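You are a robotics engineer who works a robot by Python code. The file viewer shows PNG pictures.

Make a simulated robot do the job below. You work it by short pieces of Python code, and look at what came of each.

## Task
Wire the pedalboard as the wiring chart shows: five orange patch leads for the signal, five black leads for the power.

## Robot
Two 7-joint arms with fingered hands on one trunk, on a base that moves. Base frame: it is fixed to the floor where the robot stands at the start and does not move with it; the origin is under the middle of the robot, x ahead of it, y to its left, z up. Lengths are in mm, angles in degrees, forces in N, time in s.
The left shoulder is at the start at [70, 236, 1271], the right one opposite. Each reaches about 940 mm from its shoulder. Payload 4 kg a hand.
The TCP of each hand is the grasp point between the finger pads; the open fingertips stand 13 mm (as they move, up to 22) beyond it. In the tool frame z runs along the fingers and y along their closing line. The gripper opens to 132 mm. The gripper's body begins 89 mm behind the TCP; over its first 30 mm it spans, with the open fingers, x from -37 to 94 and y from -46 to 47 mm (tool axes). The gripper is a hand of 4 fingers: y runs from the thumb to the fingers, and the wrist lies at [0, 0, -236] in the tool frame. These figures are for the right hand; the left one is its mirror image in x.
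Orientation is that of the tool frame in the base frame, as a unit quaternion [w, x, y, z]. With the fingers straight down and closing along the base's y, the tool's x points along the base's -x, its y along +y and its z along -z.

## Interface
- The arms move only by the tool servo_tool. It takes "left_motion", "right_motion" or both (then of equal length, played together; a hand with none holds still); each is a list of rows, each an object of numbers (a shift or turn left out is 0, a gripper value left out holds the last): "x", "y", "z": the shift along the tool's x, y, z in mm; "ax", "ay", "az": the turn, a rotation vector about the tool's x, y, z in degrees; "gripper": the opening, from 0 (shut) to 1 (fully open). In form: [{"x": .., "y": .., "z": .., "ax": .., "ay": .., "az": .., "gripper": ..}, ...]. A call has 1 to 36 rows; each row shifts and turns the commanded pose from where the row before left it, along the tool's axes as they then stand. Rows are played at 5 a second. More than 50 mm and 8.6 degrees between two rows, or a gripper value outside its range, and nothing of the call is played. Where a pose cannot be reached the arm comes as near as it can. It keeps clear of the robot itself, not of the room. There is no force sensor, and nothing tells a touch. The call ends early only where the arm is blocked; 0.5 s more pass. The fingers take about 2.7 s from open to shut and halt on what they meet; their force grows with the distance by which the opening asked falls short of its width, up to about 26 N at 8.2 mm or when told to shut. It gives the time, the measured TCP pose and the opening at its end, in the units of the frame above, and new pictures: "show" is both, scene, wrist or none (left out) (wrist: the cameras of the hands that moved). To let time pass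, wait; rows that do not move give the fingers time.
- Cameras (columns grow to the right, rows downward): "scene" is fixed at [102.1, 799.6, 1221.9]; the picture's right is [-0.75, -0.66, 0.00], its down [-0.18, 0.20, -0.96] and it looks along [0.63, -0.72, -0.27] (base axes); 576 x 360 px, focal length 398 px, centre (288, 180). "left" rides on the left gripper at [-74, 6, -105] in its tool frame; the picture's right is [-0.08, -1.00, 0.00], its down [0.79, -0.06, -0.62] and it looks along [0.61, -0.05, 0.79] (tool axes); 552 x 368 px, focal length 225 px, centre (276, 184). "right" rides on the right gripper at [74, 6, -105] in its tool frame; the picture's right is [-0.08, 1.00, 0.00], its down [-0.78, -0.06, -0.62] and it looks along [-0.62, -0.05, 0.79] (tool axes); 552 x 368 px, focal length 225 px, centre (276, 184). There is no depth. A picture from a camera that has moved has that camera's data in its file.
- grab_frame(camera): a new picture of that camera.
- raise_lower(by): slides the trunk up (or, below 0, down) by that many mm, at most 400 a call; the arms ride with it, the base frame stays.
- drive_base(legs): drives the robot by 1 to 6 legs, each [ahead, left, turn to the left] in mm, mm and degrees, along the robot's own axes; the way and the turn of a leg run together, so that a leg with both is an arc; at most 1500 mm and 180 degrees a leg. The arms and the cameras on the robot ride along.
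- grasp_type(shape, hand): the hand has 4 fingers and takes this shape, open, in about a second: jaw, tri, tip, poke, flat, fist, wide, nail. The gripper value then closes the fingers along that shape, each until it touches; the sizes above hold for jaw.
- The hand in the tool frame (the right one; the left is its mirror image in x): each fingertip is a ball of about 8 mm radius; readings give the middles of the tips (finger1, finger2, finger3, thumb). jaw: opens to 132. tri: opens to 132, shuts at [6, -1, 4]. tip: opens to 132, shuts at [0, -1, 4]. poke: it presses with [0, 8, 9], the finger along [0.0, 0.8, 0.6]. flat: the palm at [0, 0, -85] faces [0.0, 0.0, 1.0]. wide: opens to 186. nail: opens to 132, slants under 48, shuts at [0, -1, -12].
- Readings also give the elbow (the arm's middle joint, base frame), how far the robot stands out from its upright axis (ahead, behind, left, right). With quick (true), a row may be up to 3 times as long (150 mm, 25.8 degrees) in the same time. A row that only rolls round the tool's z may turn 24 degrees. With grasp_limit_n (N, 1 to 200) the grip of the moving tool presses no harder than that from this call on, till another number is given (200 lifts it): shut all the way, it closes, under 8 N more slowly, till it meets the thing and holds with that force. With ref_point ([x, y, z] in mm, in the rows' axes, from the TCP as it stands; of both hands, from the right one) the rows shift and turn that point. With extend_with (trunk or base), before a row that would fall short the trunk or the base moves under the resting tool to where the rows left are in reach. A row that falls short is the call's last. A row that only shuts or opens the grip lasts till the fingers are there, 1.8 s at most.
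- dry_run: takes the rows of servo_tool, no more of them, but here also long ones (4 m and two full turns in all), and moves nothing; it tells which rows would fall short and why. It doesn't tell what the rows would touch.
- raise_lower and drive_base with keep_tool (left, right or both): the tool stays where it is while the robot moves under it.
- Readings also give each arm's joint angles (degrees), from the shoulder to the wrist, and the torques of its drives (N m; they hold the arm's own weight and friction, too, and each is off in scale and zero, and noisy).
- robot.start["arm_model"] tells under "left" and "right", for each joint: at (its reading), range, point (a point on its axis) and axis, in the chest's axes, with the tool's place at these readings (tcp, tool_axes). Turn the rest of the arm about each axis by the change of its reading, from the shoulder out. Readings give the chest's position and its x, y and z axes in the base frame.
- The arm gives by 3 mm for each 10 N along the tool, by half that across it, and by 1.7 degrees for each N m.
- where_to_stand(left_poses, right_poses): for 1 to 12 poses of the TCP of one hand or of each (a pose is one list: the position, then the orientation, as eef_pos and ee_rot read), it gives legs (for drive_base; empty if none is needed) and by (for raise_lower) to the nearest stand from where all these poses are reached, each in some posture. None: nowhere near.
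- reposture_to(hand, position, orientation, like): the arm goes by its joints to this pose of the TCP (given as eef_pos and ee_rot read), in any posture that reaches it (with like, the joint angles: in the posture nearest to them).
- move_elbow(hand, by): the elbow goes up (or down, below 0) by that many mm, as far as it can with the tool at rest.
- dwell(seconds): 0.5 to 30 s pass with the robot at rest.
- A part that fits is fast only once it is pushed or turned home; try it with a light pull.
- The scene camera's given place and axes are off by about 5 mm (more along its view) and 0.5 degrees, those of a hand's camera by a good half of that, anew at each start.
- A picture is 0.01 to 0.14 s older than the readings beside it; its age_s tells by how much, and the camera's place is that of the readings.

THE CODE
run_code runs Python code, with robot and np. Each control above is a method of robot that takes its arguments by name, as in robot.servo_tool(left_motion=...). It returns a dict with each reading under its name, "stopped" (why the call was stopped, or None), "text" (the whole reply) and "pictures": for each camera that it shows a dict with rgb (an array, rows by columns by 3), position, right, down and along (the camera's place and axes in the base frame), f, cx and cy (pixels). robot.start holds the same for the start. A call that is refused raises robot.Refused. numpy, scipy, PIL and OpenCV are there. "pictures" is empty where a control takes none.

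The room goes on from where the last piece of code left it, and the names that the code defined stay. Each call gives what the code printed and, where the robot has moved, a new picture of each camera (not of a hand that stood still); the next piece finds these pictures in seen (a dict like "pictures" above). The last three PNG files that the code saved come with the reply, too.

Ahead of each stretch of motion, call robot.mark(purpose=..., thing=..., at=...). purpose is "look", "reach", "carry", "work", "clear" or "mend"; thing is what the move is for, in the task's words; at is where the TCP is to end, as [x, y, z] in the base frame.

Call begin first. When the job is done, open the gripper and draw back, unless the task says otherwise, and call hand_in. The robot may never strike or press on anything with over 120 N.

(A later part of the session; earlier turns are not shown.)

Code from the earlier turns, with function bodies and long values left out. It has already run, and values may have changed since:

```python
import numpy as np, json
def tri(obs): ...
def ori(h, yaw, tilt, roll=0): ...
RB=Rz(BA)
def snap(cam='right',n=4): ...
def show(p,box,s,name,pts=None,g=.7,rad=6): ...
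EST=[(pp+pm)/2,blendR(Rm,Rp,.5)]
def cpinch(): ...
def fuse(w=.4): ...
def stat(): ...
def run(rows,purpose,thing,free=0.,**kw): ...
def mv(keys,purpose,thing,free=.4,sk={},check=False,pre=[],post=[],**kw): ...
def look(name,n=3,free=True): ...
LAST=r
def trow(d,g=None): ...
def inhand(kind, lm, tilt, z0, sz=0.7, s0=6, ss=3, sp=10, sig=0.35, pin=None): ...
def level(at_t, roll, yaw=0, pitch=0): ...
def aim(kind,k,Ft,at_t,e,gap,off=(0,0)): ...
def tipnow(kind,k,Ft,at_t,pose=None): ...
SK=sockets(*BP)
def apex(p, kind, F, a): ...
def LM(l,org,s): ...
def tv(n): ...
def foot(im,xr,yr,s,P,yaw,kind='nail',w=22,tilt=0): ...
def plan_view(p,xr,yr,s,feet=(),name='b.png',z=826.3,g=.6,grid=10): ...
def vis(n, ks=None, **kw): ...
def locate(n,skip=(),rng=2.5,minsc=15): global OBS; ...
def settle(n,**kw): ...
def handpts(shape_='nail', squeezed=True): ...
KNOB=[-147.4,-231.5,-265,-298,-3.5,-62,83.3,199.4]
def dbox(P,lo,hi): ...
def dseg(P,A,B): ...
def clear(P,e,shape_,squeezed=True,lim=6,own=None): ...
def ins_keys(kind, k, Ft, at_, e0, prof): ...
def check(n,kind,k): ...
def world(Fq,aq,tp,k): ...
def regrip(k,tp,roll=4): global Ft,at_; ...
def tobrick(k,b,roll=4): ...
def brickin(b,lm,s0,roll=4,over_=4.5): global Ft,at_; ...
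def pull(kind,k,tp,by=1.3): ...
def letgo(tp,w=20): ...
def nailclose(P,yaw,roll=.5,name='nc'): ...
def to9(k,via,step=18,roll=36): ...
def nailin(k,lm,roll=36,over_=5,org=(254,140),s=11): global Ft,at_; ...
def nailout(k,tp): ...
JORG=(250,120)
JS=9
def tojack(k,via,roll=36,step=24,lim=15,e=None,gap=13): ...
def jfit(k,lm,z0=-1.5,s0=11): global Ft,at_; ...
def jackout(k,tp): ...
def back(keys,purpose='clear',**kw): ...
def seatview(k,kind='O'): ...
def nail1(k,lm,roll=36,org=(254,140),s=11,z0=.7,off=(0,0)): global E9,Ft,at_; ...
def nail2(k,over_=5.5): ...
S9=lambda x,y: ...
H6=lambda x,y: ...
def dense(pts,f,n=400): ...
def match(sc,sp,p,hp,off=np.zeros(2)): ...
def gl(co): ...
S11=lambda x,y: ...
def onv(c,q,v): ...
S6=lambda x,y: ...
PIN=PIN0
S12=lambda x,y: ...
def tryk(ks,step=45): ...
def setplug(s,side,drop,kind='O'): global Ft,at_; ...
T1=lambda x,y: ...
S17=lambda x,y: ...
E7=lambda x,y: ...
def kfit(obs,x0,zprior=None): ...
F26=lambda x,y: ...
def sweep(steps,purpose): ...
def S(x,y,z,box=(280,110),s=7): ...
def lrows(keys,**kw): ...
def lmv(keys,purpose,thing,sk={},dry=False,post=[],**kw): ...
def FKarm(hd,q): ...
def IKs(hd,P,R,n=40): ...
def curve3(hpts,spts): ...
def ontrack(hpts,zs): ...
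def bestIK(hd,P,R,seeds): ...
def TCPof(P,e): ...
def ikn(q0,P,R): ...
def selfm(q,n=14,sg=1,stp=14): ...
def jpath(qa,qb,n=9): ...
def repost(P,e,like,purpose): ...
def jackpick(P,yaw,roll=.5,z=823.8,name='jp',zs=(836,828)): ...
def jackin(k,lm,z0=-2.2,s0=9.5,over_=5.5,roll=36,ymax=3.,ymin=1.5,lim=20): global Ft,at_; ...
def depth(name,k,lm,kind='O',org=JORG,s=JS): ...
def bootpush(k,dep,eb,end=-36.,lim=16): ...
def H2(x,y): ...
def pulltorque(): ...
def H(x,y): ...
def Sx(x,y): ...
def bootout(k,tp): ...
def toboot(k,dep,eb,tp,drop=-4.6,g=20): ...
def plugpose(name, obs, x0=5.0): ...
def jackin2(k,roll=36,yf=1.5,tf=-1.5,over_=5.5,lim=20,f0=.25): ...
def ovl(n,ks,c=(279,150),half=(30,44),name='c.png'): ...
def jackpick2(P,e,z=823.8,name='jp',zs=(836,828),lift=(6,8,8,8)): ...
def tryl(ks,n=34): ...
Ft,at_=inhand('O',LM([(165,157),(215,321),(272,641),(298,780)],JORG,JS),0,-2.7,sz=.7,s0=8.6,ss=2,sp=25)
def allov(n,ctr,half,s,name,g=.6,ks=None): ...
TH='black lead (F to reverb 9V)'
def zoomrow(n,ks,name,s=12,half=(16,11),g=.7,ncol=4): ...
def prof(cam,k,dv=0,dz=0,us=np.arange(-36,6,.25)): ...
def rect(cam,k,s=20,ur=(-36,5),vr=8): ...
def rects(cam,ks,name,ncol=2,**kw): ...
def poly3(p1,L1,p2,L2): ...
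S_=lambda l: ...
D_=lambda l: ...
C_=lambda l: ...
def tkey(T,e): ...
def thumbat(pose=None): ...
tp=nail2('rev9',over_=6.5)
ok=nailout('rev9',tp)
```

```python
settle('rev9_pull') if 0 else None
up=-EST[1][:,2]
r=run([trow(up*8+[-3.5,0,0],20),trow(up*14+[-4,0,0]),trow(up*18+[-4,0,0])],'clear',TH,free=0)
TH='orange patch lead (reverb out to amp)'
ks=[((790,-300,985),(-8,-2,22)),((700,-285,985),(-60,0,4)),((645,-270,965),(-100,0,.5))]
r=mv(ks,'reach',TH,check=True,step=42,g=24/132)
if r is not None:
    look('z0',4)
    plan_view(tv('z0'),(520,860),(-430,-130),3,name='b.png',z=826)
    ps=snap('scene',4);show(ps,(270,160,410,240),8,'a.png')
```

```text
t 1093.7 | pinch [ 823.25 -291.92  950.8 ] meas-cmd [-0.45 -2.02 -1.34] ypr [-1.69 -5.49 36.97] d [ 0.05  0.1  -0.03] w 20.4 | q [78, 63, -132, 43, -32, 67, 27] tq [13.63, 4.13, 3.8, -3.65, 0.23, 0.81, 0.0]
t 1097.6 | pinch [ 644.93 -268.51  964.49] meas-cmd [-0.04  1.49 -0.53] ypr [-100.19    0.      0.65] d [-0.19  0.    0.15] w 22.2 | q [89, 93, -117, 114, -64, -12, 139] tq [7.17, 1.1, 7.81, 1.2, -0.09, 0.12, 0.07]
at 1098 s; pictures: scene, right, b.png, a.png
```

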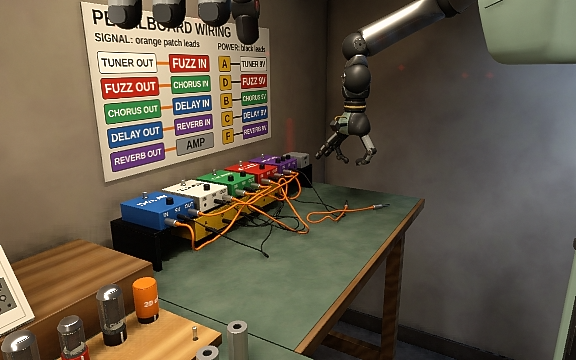

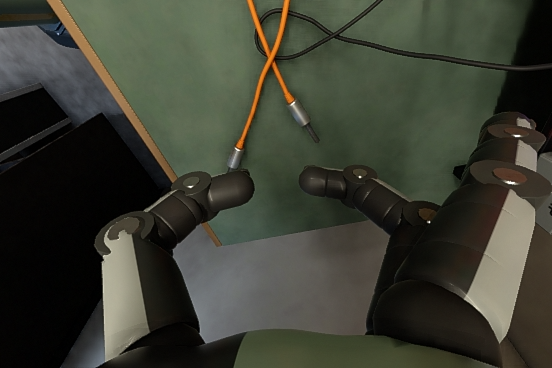

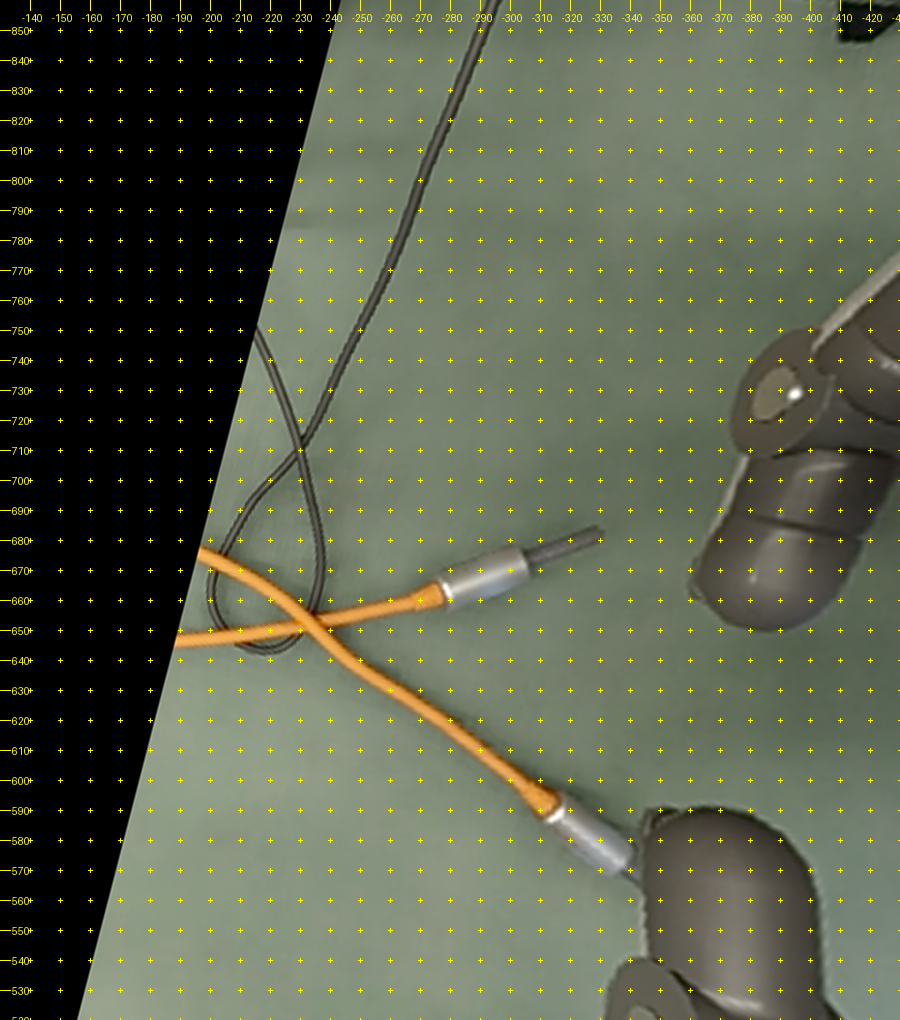

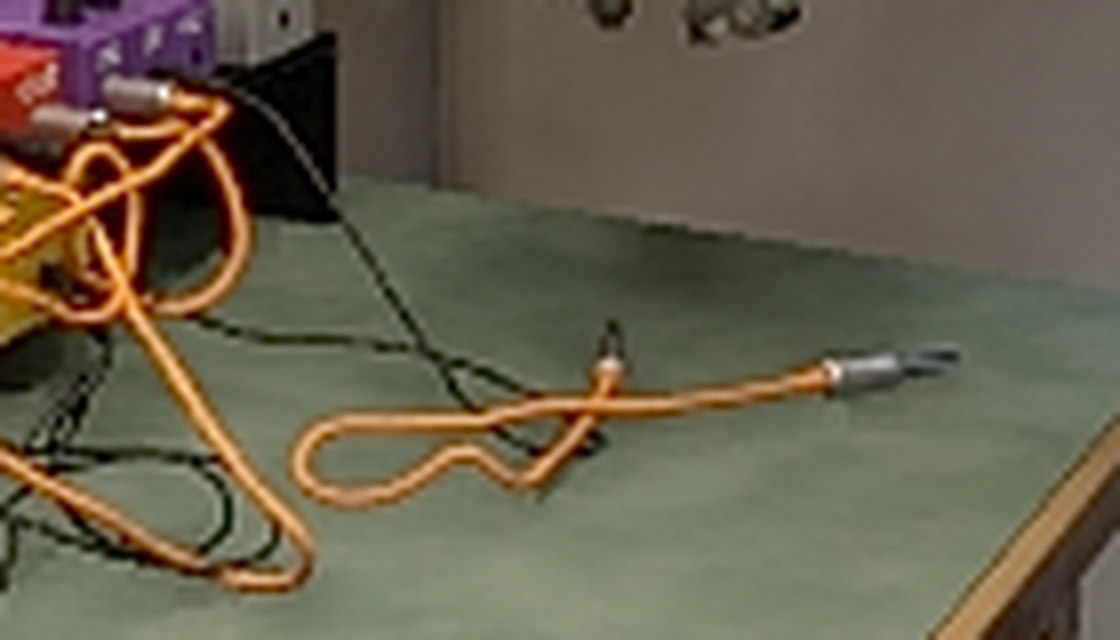

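```python
cz=tv('z0')
kz=np.array([(552-x,368-y) for x,y in [(335,36),(370,45),(410,54),(450,61),(490,66),(530,68),(550,67)]],float)
ks_=np.array([(470,405),(430,352),(380,280),(335,210),(290,140),(250,105),(215,90)])/8+[270,160]
def poly3b(p1,L1,p2,L2):
    L2=np.array(L2,float);s=np.r_[0,np.cumsum(np.linalg.norm(np.diff(L2,axis=0),axis=1))];t=np.linspace(0,s[-1],300);D=np.c_[np.interp(t,s,L2[:,0]),np.interp(t,s,L2[:,1])];out=[]
    for q in L1:
        best=min((tri([(p1,*q),(p2,*d)]) for d in D),key=lambda x:x[1][0]);out.append(np.r_[best[0],best[1][0]])
    return np.array(out)
K4=poly3b(cz,kz,ps,ks_);print(np.round(K4,1))
K4p=np.r_[K4[:,:3]-[0,0,3],[[795,-263,912],[815,-265,921]]]
def cordclear(P,e,poly,squeezed,rc=1.5):
    R=ori('right',*e);p=np.array(P,float)-R@PIN;res={}
    for n,S in handpts('nail',squeezed).items():
        res[n]=round(min(dseg(p+R@c,poly[i],poly[i+1])-r-rc for c,r in S for i in range(len(poly)-1)),1)
    return {k:float(v) for k,v in res.items() if v<15}
for y in (-69.5,-74,-78,-83):
    print(y,'open',cordclear((666,-284,824),(y,4,.8),K4p,False),'shut',cordclear((666,-284,830),(y,4,.8),K4p,True))
```

```text
[[ 708.3 -228.5  841.     0. ]
 [ 731.1 -239.2  857.3    0. ]
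 [ 753.4 -248.7  875.4    0.1]
 [ 771.9 -255.3  892.5    0.1]
 [ 787.3 -259.6  907.6    0. ]
 [ 804.  -263.5  916.1    0. ]
 [ 812.6 -264.7  918.6    0.1]]
-69.5 open {'wingR': -4.0} shut {'wingR': -9.1}
-74 open {'wingR': -8.1} shut {'wingR': -6.3}
-78 open {'wingR': -9.9} shut {'wingR': -3.9}
-83 open {'wingR': -5.2} shut {'wingR': 0.4}
at 1098 s; pictures: none, as the robot has not moved
```

```python
for k,ees in (('revO',[(1.5,0,36),(-3,-6,36)]),('amp',[(0,2,10),(0,2,20),(-3,-5,10)])):
    for ee in ees:
        print(k,ee,end=' ');tryl([((740,SK[k][1],935),(-20,0,20)),(SK[k]+[-60,0,0],ee),(SK[k]+[-10,0,0],ee)],n=14)
        clear(SK[k]+[-19,-1,-2],ee,'nail',own=k,lim=6)
print(LAST['chest_position'] if 'chest_position' in LAST else [k for k in LAST if 'chest' in k])
```

```text
revO (1.5, 0, 36) every row is in reach
right fingertips at the last pose, as now bent (base frame): [[840.0, -59.0, 983.0], [877.0, -118.0, 934.0], [885.0, -49.0, 985.0], [885.0, -152.0, 912.0]]
clear: {'wingF/knob-231': 2.1, 'wingF/rev': 2.4, 'thumb/ampbox': 5.1}
revO (-3, -6, 36) every row is in reach
right fingertips at the last pose, as now bent (base frame): [[847.0, -58.0, 985.0], [878.0, -118.0, 934.0], [892.0, -48.0, 983.0], [883.0, -152.0, 912.0]]
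clear: {'wingF/knob-231': -2.7, 'wingF/rev': 0.5, 'thumb/ampbox': 3.9}
amp (0, 2, 10) every row is in reach
right fingertips at the last pose, as now bent (base frame): [[852.0, -111.0, 941.0], [890.0, -185.0, 925.0], [897.0, -101.0, 944.0], [898.0, -225.0, 921.0]]
clear: {'wingF/rev': -9.5, 'wingF/knob-298': -0.7}
amp (0, 2, 20) every row is in reach
right fingertips at the last pose, as now bent (base frame): [[853.0, -116.0, 958.0], [890.0, -187.0, 928.0], [898.0, -107.0, 960.0], [898.0, -225.0, 917.0]]
clear: {'wingF/rev': -8.4, 'wingF/knob-298': -0.6}
amp (-3, -5, 10) every row is in reach
right fingertips at the last pose, as now bent (base frame): [[858.0, -109.0, 943.0], [892.0, -185.0, 925.0], [903.0, -101.0, 940.0], [898.0, -226.0, 921.0]]
clear: {'wingF/rev': -9.6, 'wingF/knob-298': -4.0}
['chest position', 'chest axes']
at 1098 s; pictures: scene
```

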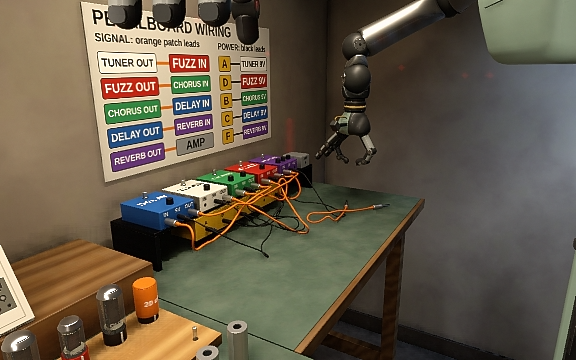

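```python
print(KNOB,LAST['chest position'])
for k in ('revO','amp'):
    for ee in [(0,3,36),(0,3,42),(0,3,47),(-3,-3,44),(0,8,40)]:
        print(k,ee,end=' ');clear(SK[k]+[-19,-1,-2],ee,'nail',own=k,lim=8);print('    open',end=' ');clear(SK[k]+[-19,-1,-2],ee,'nail',squeezed=False,own=k,lim=8)
for k,ee in (('revO',(0,3,43)),('amp',(0,3,42)),('amp',(0,8,40))):
    tryl([((740,SK[k][1],935),(-20,0,20)),(SK[k]+[-60,0,0],ee),(SK[k]+[-10,0,0],ee)],n=14)
```

```text
[-147.4, -231.5, -265, -298, -3.5, -62, 83.3, 199.4] [150.5, 113.0, 1410.2]
revO (0, 3, 36) clear: {'wingF/knob-231': -0.2, 'wingF/rev': 3.4}
    open clear: {}
revO (0, 3, 42) clear: {'wingF/knob-231': 2.9}
    open clear: {}
revO (0, 3, 47) clear: {'palm/ampbox': 1.2, 'wingF/knob-231': 7.6}
    open clear: {'palm/ampbox': 1.2}
revO (-3, -3, 44) clear: {'wingF/knob-231': 1.8, 'palm/ampbox': 3.8, 'thumb/ampbox': 6.8}
    open clear: {'palm/ampbox': 3.8, 'thumb/ampbox': 6.8}
revO (0, 8, 40) clear: {'wingF/knob-231': 1.9}
    open clear: {}
amp (0, 3, 36) clear: {'wingF/knob-298': 0.5, 'wingF/rev': 3.4}
    open clear: {}
amp (0, 3, 42) clear: {'wingF/knob-298': 5.0}
    open clear: {}
amp (0, 3, 47) clear: {}
    open clear: {}
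amp (-3, -3, 44) clear: {'wingF/knob-298': 4.4}
    open clear: {}
amp (0, 8, 40) clear: {'wingF/knob-298': 4.0}
    open clear: {}
every row is in reach
right fingertips at the last pose, as now bent (base frame): [[843.0, -66.0, 992.0], [878.0, -120.0, 935.0], [889.0, -59.0, 995.0], [884.0, -151.0, 910.0]]
right hand would fall short: row 14 (row 14: the arm is stretched; short by 25.0 mm and 1.0 degrees; the last pose is in reach with the trunk moved by -50.0 mm; with extend_with the robot looks for a place from which the rows are in reach)
right fingertips at the last pose, as now bent (base frame): [[857.0, -136.0, 990.0], [891.0, -191.0, 935.0], [903.0, -129.0, 994.0], [898.0, -223.0, 910.0]]
every row is in reach
right fingertips at the last pose, as now bent (base frame): [[856.0, -133.0, 986.0], [891.0, -191.0, 934.0], [902.0, -128.0, 992.0], [897.0, -224.0, 910.0]]
at 1098 s; pictures: scene
```

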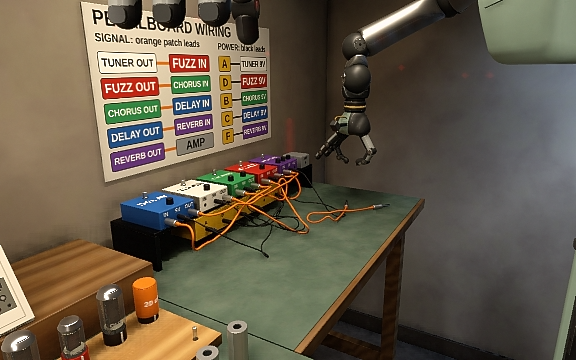

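```python
tgt=EST[0]+[0,0,-70]
robot.mark(purpose='reach',thing=TH,at=[round(float(x),1) for x in RB@tgt])
r=robot.raise_lower(by=-70);LAST=r;EST[0]=tgt;print(r['stopped'],r['chest position']);stat();fuse(.7)
r=mv([((662,-284,880),(-80,3,.8)),((666,-284,856),(-71,4,.8))],'reach',TH,check=True,step=26)
if r is not None:
    look('z1',4)
    plan_view(tv('z1'),(590,800),(-360,-190),4.6,[((666,-284),-71,'nail',23)],name='b.png',z=828)
```

```text
None [150.0, 113.5, 1341.2]
t 1099.0 | pinch [ 645.92 -270.74  894.59] meas-cmd [ 0.86 -1.4  -0.32] ypr [-100.19    0.      0.65] d [-0.07  0.01  0.05] w 22.2 | q [91, 93, -118, 114, -64, -12, 139] tq [6.23, -0.35, 7.57, 1.02, 0.08, -0.04, 0.01]
t 1101.1 | pinch [ 666.89 -283.23  855.27] meas-cmd [ 0.87  0.77 -0.73] ypr [-71.03   3.96   0.7 ] d [-0.03 -0.04 -0.1 ] w 22.2 | q [85, 87, -120, 107, -56, -14, 109] tq [7.8, 2.65, 7.12, 1.45, 0.07, -0.02, 0.04]
at 1101 s; pictures: scene, right, left, b.png
```

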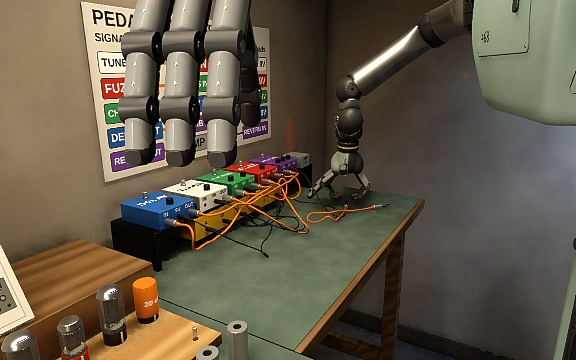

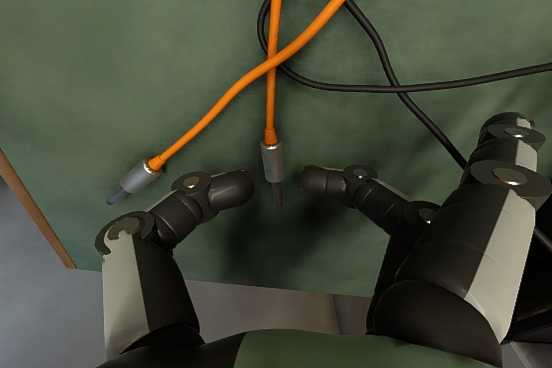

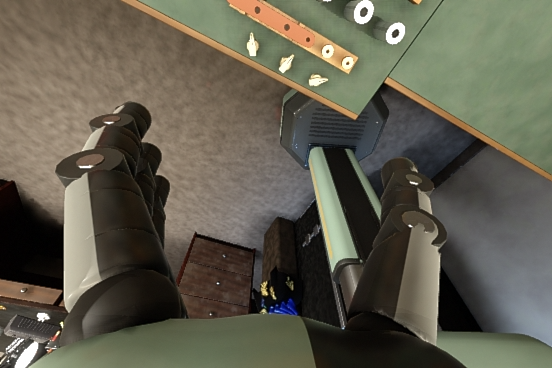

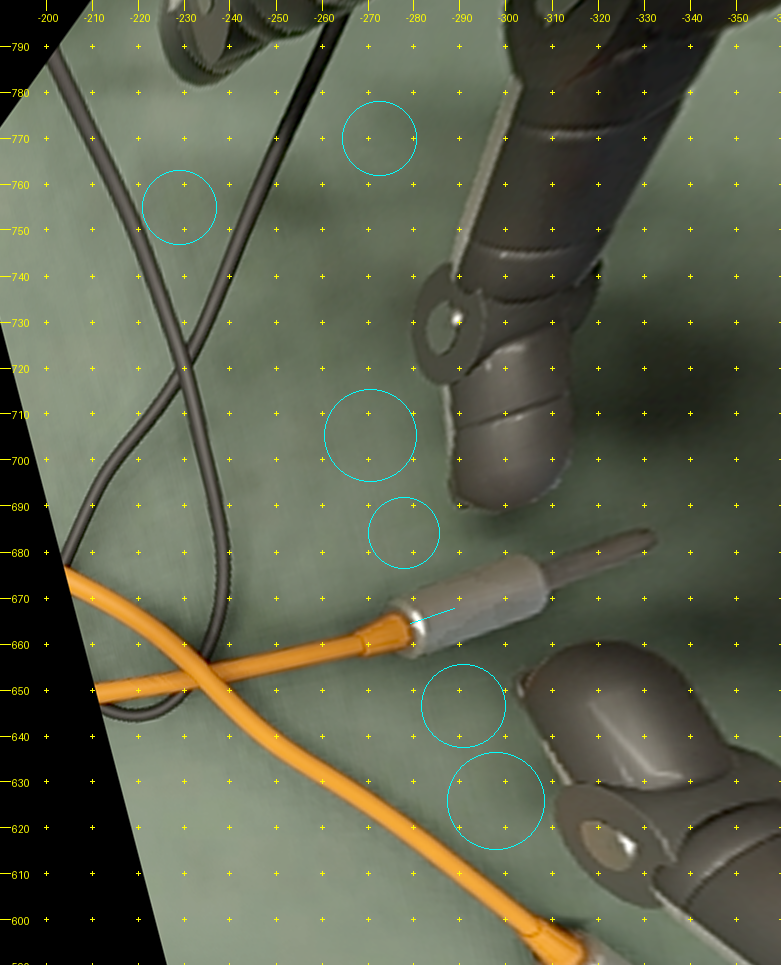

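```python
ok=jackpick2((666.5,-285.9),(-70,4,.8),z=823.6,name='bj',zs=(843,834,828));print(ok)
ps=snap('scene',3);show(ps,(270,160,410,240),8,'b.png')
```

```text
t 1102.5 | pinch [ 665.33 -287.04  825.37] meas-cmd [-1.18 -1.13  1.77] ypr [-69.95   3.91   0.76] d [ 0.05 -0.09 -0.04] w 23.5 | q [81, 84, -122, 104, -50, -14, 107] tq [7.39, 3.49, 6.34, 1.56, -0.12, 0.03, 0.04]
t 1103.4 | pinch [ 665.14 -287.    825.77] meas-cmd [-1.38 -1.09  2.17] ypr [-69.95   3.91   0.76] d [ 0.05 -0.09 -0.04] w 10.1 | q [81, 84, -122, 104, -50, -14, 107] tq [8.13, 4.04, 6.43, 1.11, -0.09, 0.1, 0.08]
t 1104.7 | pinch [ 666.05 -285.96  853.97] meas-cmd [-0.45 -0.05  0.37] ypr [-69.95   3.91   0.76] d [ 0.05 -0.09 -0.04] w 9.7 | q [84, 88, -119, 107, -56, -14, 107] tq [7.47, 2.8, 7.18, 1.15, -0.03, -0.11, 0.1]
[[22.9, 91.0, -2.3], [0.0, 10.5, -10.3], [-23.5, 83.7, 1.1], [-0.2, -15.9, -12.9]]
True
at 1105 s; pictures: scene, right, a.png, b.png
```

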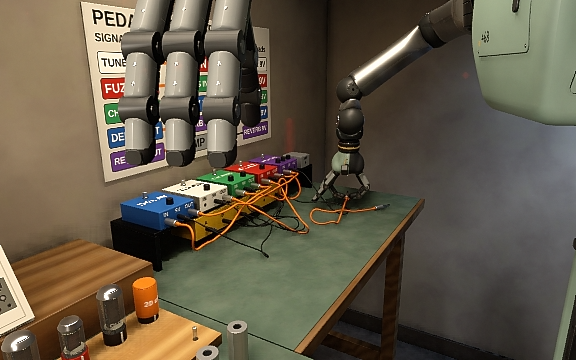

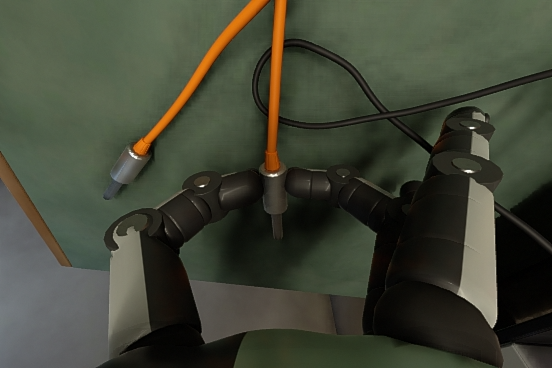

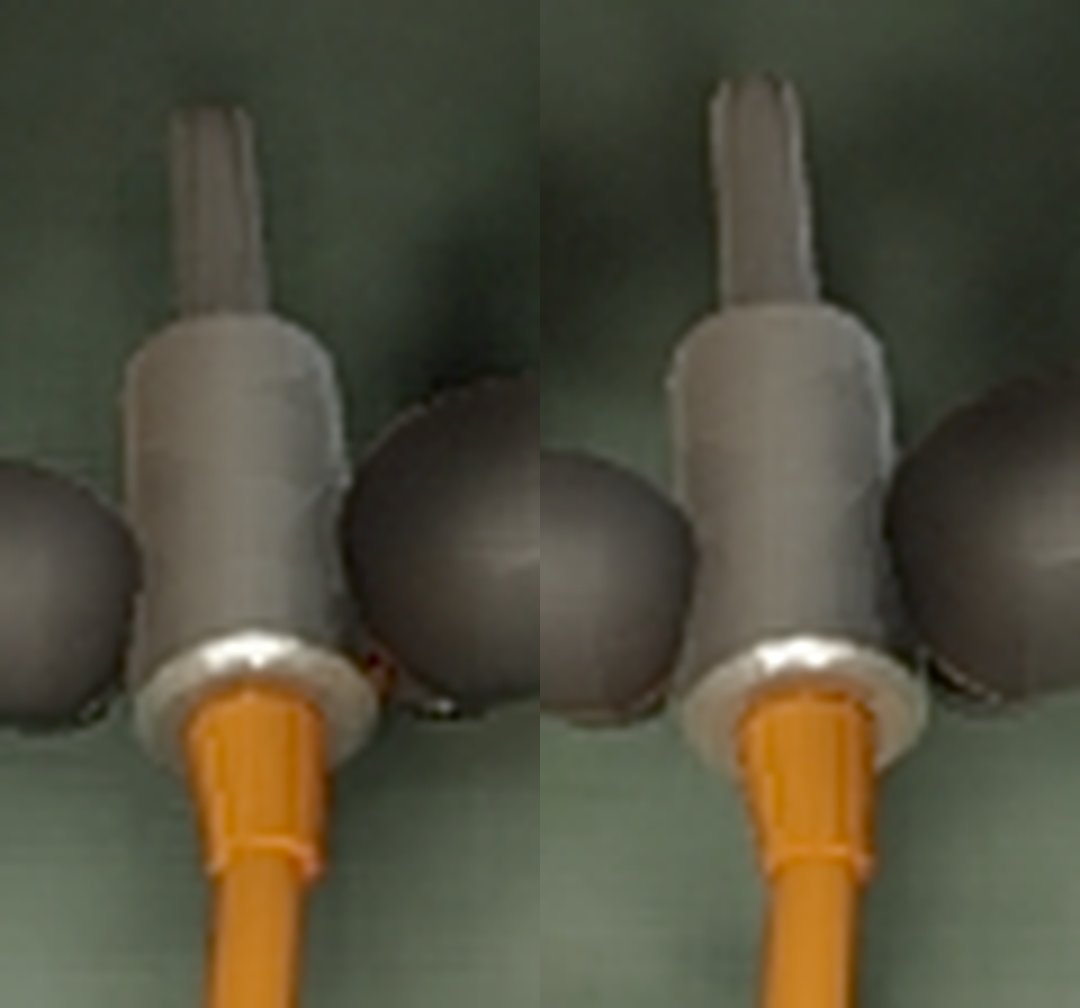

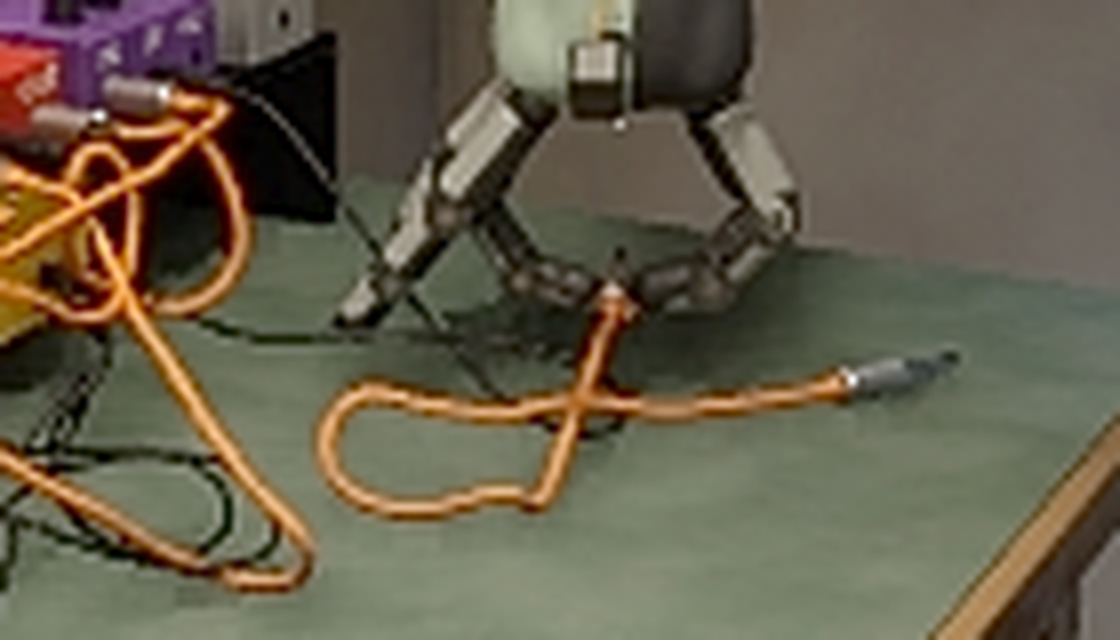

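```python
Ft,at_=inhand('O',LM([(215,72),(235,303),(265,680),(277,850)],JORG,JS),0,-2.2,sz=1,s0=9,ss=2)
print(level(at_,43))
via=[((667,-287,908),(-69,4,2)),((690,-295,926),(-36,3,15)),((738,-303,927),(-8,2,36))]
tojack('revO',via,lim=10,e=(0,1,43),step=27,gap=14)
ps=snap('scene',3);show(ps,(270,160,410,240),8,'b.png')
```

```text
s,side,drop,pitch,yaw [10.16 -0.14 -2.49 -0.4  -1.03] sd [0.67 0.11 0.81 0.56 0.24] res [-0.1 -0.   0.1 -0.1 -0.   0.6 -0.  -0.5]
(np.float64(1.402918260440102), np.float64(1.3614596279919937), 43)
t 1109.6 | pinch [ 788.31 -294.57  918.05] meas-cmd [ 1.    0.86 -1.8 ] ypr [-0.08  0.82 42.71] d [-0.08 -0.18 -0.29] w 7.4 | q [80, 78, -119, 60, -42, 58, 18] tq [10.85, 4.88, 5.96, -2.21, 0.26, 0.86, 0.0]
[[22.5, 78.1, 4.7], [0.0, 10.5, -10.3], [-22.5, 78.3, 4.1], [-0.4, -15.4, -13.5]]
sockets ['E', 'revO'] worst px 0.11 | true-cmd [ 0.09  0.18 -0.32]
at 1110 s; pictures: scene, right, a.png, b.png
```

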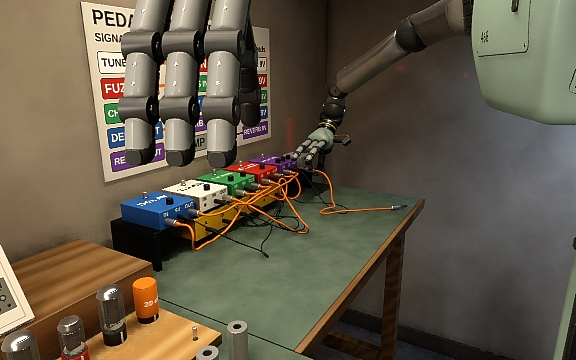

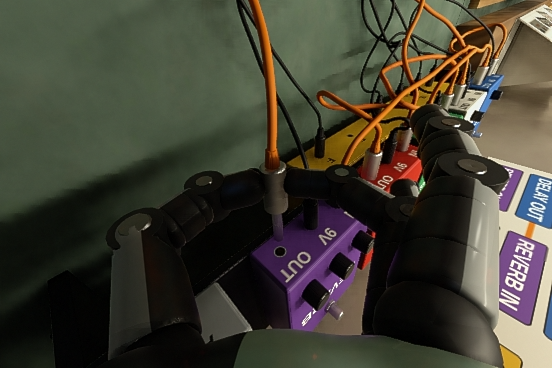

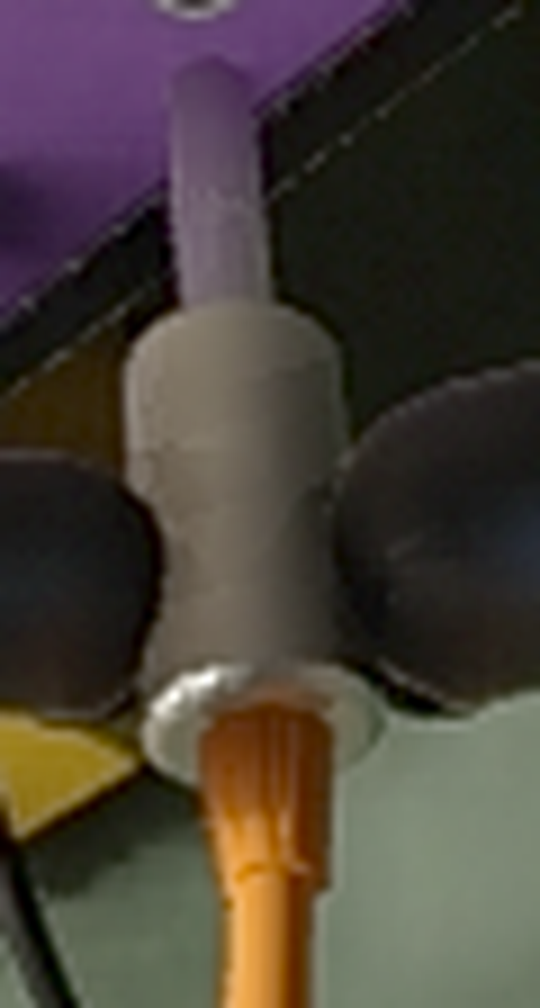

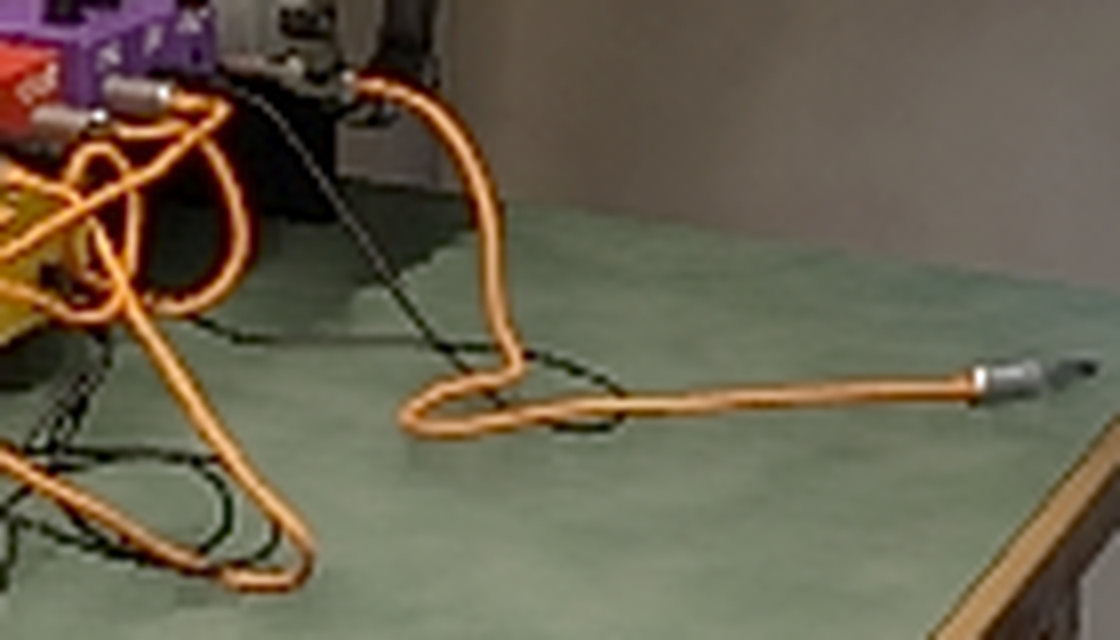

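```python
Ft,at_=inhand('O',LM([(208,57),(232,298),(265,705),(275,872)],JORG,JS),0,-2.5,sz=.8,s0=10,ss=3)
print(level(at_,44),tipnow('O','revO',Ft,at_))
e=level(at_,44)
clear(aim('O','revO',Ft,at_,e,-29.8),(1.2,1.5,44),'nail',own='revO',lim=8)
```

```text
s,side,drop,pitch,yaw [11.31  0.1  -3.25  2.01 -0.69] sd [0.55 0.1  0.7  0.54 0.23] res [ 0.  -0.3  0.   0.6 -0.2 -0.1  0.1 -0.2]
(np.float64(0.9627080689790682), np.float64(-1.3395122758471256), 44) [-14.69  -0.67   1.19]
clear: {'wingF/knob-231': 2.6, 'thumb/ampbox': 3.9, 'thumb/shelf': 4.4, 'palm/ampbox': 5.1, 'thumb/rev': 6.5, 'finger/rev': 7.4}
at 1110 s; pictures: none, as the robot has not moved
```

```python
tp=jackin2('revO',roll=44,yf=1.0,tf=1.0,f0=.15,lim=16,over_=2.0)
```

```text
clear: {'wingF/knob-231': 2.4, 'thumb/ampbox': 3.5}
t 1111.9 | pinch [ 815.72 -297.71  918.71] meas-cmd [-2.72 -1.75 -0.23] ypr [ 1.08 -0.43 44.09] d [ 0.1  -0.15  0.09] w 7.4 | q [78, 69, -123, 46, -41, 69, 16] tq [13.93, 4.53, 6.06, -3.48, 0.69, 0.47, 0.04]
sockets ['E'] worst px 0.03 | true-cmd [-2.41 -1.51  0.58]
mid [13.57 -1.96  1.03]
t 1113.1 | pinch [ 830.14 -296.98  920.72] meas-cmd [-4.08 -1.03  1.77] ypr [ 0.98  0.88 43.94] d [-0.02 -0.12 -0.06] w 6.6 | q [77, 67, -122, 42, -40, 70, 17] tq [16.35, 3.2, 7.31, -4.08, 1.99, -0.21, 0.07]
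sockets [] worst px None | true-cmd [-4.78 -1.09  1.63]
tip-socket [26.89 -2.19  2.8 ]
at 1113 s; pictures: scene, right, a.png
```

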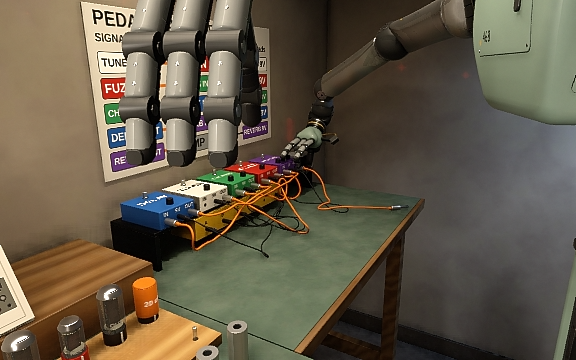

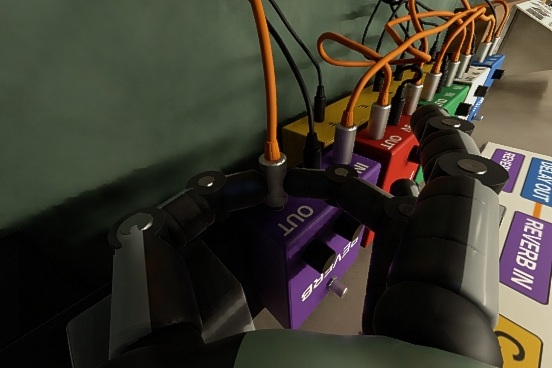

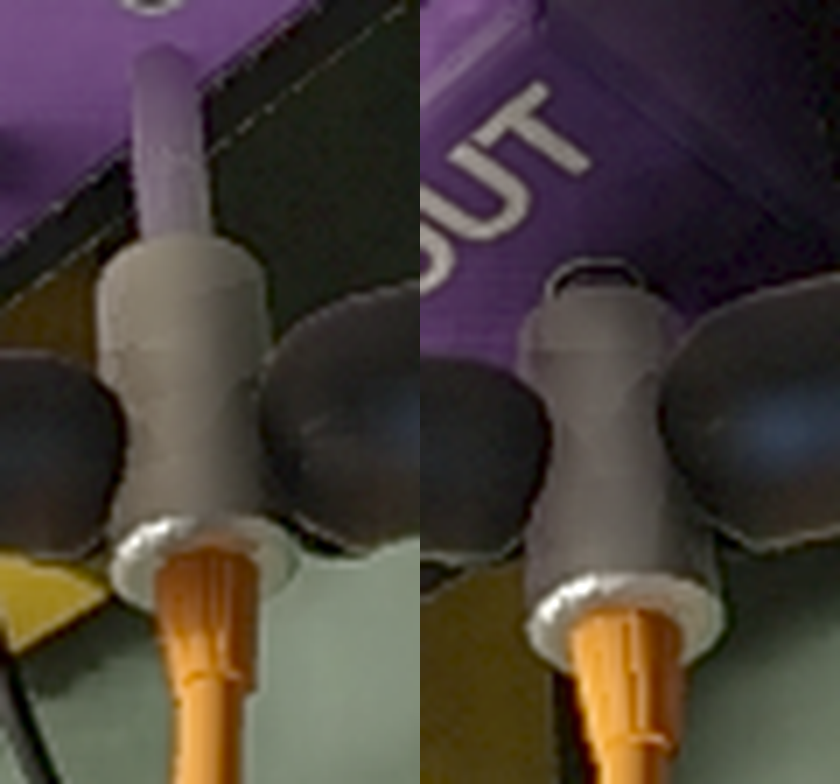

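```python
gap=depth('revO_in','revO',[None,(178,288),(207,607),(225,737)],s=7)
dep=29.8-6.8;eb=(1,1,42)
print(toboot('revO',dep,eb,tp))
allov('revO_b',np.array([240,190]),(70,60),6,'c.png',g=.5,ks=['rev9','revI','F','fuzO'])
```

```text
gap [6.8] res [ 1.5  0.5  1.  -0.3 -0.1 -0.2]
t 1114.9 | pinch [ 828.63 -297.    922.51] meas-cmd [-1.31 -0.05  2.1 ] ypr [ 1.3   1.02 44.08] d [0.3  0.02 0.08] w 20.9 | q [78, 68, -122, 44, -40, 69, 17] tq [13.01, 4.96, 4.68, -3.29, 0.21, 0.88, 0.0]
t 1115.8 | pinch [ 803.29 -297.09  920.53] meas-cmd [-2.34 -2.26  2.85] ypr [ 1.39  1.19 41.99] d [ 0.39  0.19 -0.01] w 20.8 | q [80, 74, -120, 55, -44, 60, 15] tq [11.04, 4.1, 5.5, -2.38, 0.22, 0.91, 0.1]
sockets ['E'] worst px 0.09 | true-cmd [-1.54 -0.03  1.13]
off [-2.49 -0.16  1.88]
True
box (170, 130, 310, 250) s 6
at 1116 s; pictures: scene, right, b.png, c.png
```

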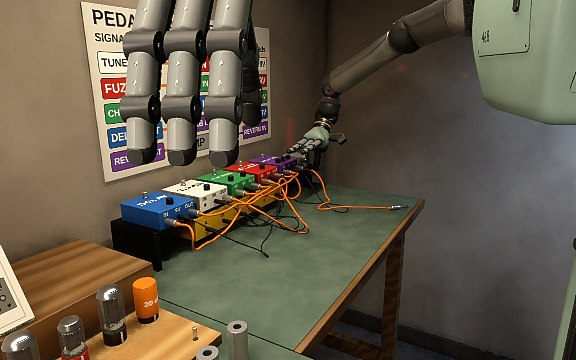

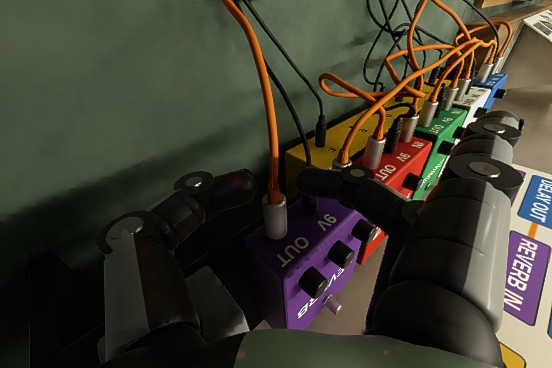

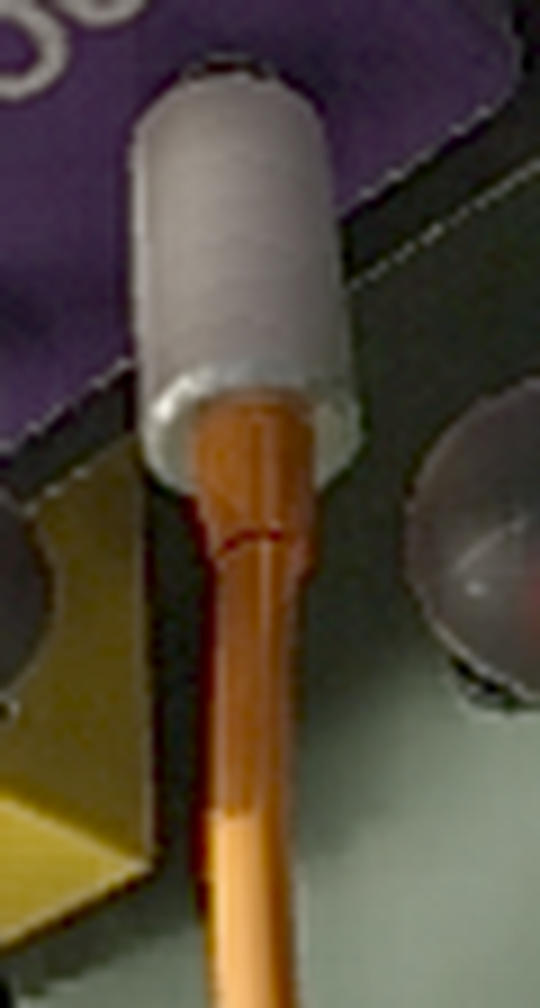

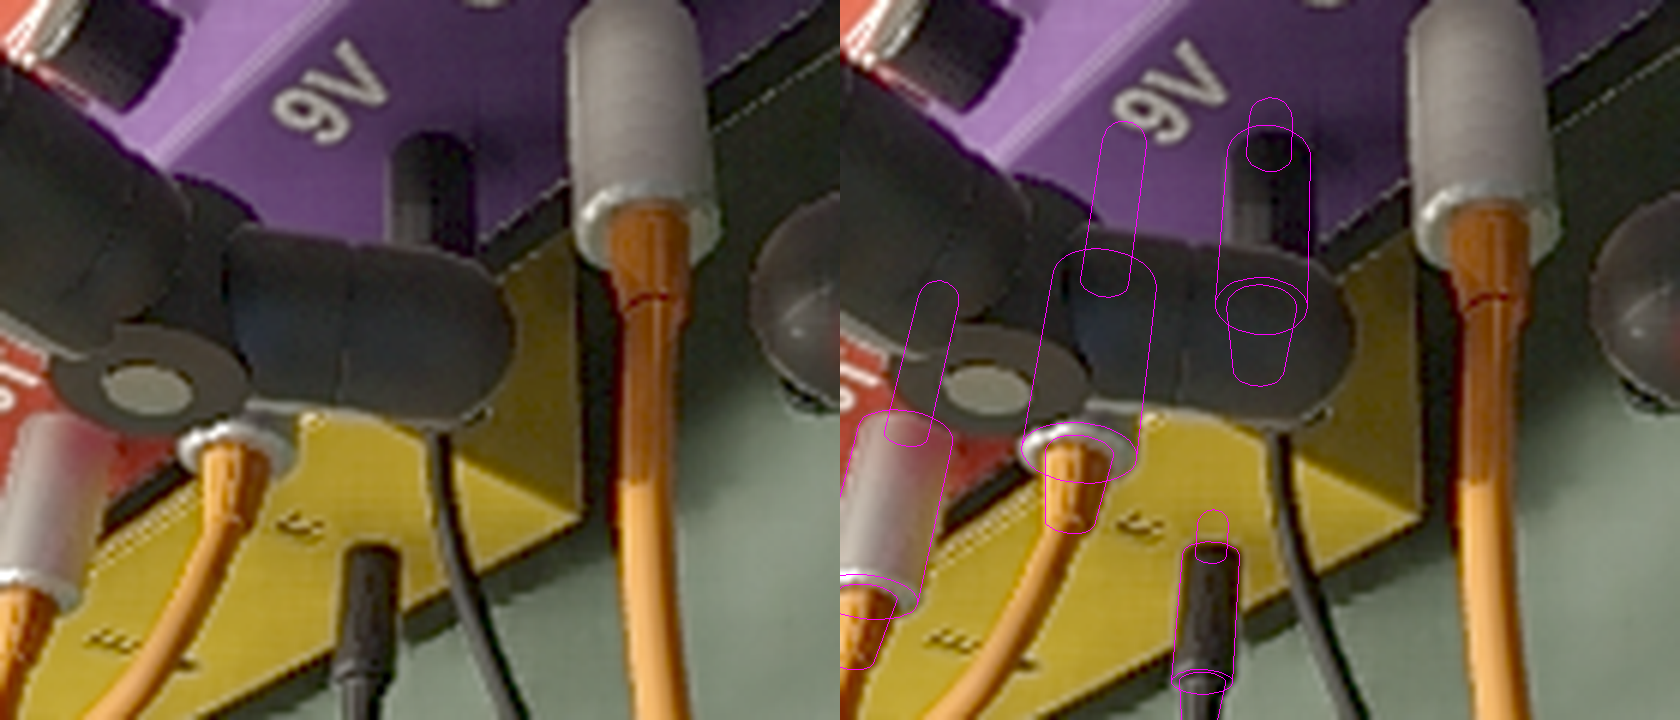

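```python
x=plugpose('revO_b',[('O','revO',LM([None,(228,73),(252,392),(262,535)],JORG,JS),True),('O','revI',LM([None,None,(237,445),None],(170,130),6),False),('K','rev9',LM([None,(432,131),None,None],(170,130),6),False),('K','F',LM([None,(372,544),None,None],(170,130),6),False)],x0=6.)
EST[0]=EST[0]+x[:3]*.8
print(cpinch(),aim('O','revO',Ft,at_,eb,-dep))
tp=bootpush('revO',dep,eb,end=-38.5)
```

```text
offset,gap [ 0.83 -0.26  0.01  6.11] sd [0.49 0.41 0.43 0.39] res [ 0.1  0.5  0.3  0.5  0.4 -0.9  0.1 -0.5 -0.8  0.1 -0.4  0.5]
[ 803.8  -295.2   919.56] [ 805.62 -294.83  917.67]
t 1116.5 | pinch [ 805.3  -295.65  916.83] meas-cmd [-0.33 -0.82 -0.84] ypr [ 1.39  1.19 41.99] d [ 0.39  0.19 -0.01] w 20.8 | q [80, 74, -120, 54, -43, 61, 15] tq [11.95, 4.18, 5.63, -2.66, 0.13, 0.85, 0.08]
t 1118.6 | pinch [ 805.12 -295.31  916.93] meas-cmd [-0.47 -0.49 -0.74] ypr [ 0.86  1.11 41.96] d [-0.14  0.11 -0.04] w 1.5 | q [79, 74, -119, 54, -43, 60, 16] tq [12.13, 5.39, 5.52, -2.93, 0.3, 0.51, 0.02]
t 1120.2 | pinch [ 813.64 -295.02  916.84] meas-cmd [-7.46 -0.21 -0.84] ypr [ 0.1   0.44 41.86] d [-0.9  -0.56 -0.14] w 1.0 | q [78, 71, -120, 50, -42, 63, 16] tq [18.98, 3.02, 10.65, -6.61, 3.77, -1.1, -0.04]
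sockets ['E'] worst px 0.08 | true-cmd [-7.54 -0.2  -1.26]
tip-socket [30.95 -0.72 -1.68]
[[23.5, 77.7, 3.8], [0.5, 7.2, -11.6], [-23.0, 77.3, 4.1], [0.8, -10.7, -13.0]]
at 1120 s; pictures: scene, right, a.png
```

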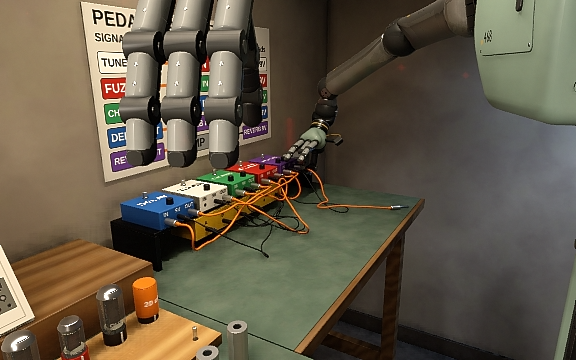

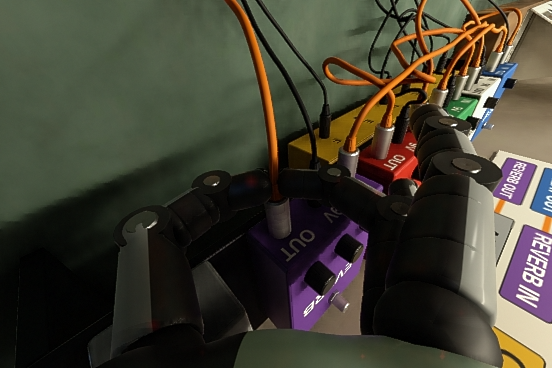

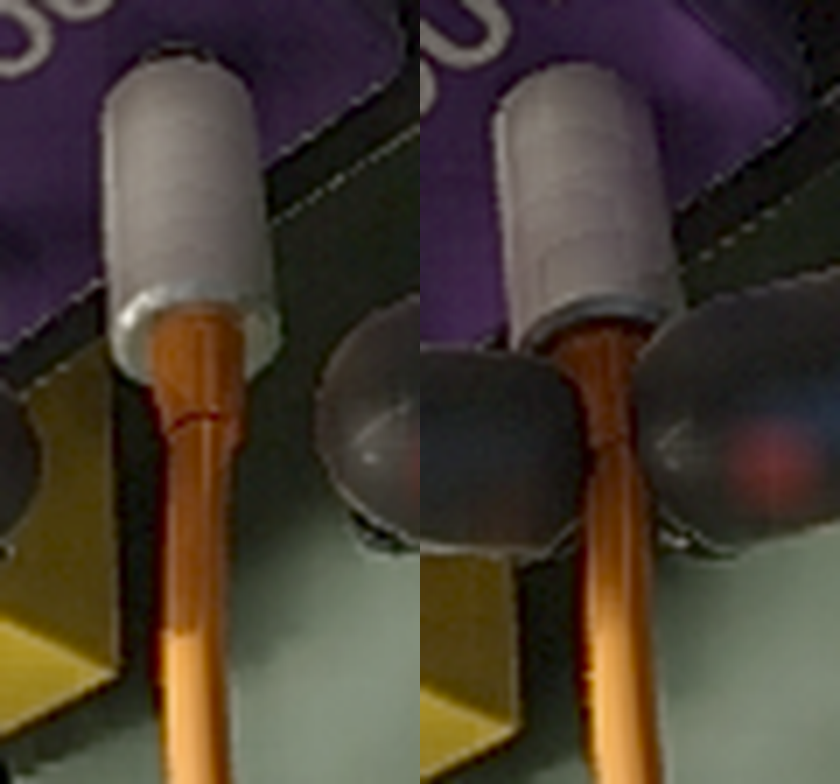

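```python
gap=depth('revO_in','revO',[None,(150,63),(175,320),None],s=7)
allov('revO_in',np.array([235,185]),(75,70),5.5,'c.png',g=.5,ks=['rev9','revI','F','fuzO','revO'])
```

```text
gap [-0.1] res [ 0.5  0.1  0.1 -0.1]
box (160, 115, 310, 255) s 5.5
at 1120 s; pictures: c.png
```

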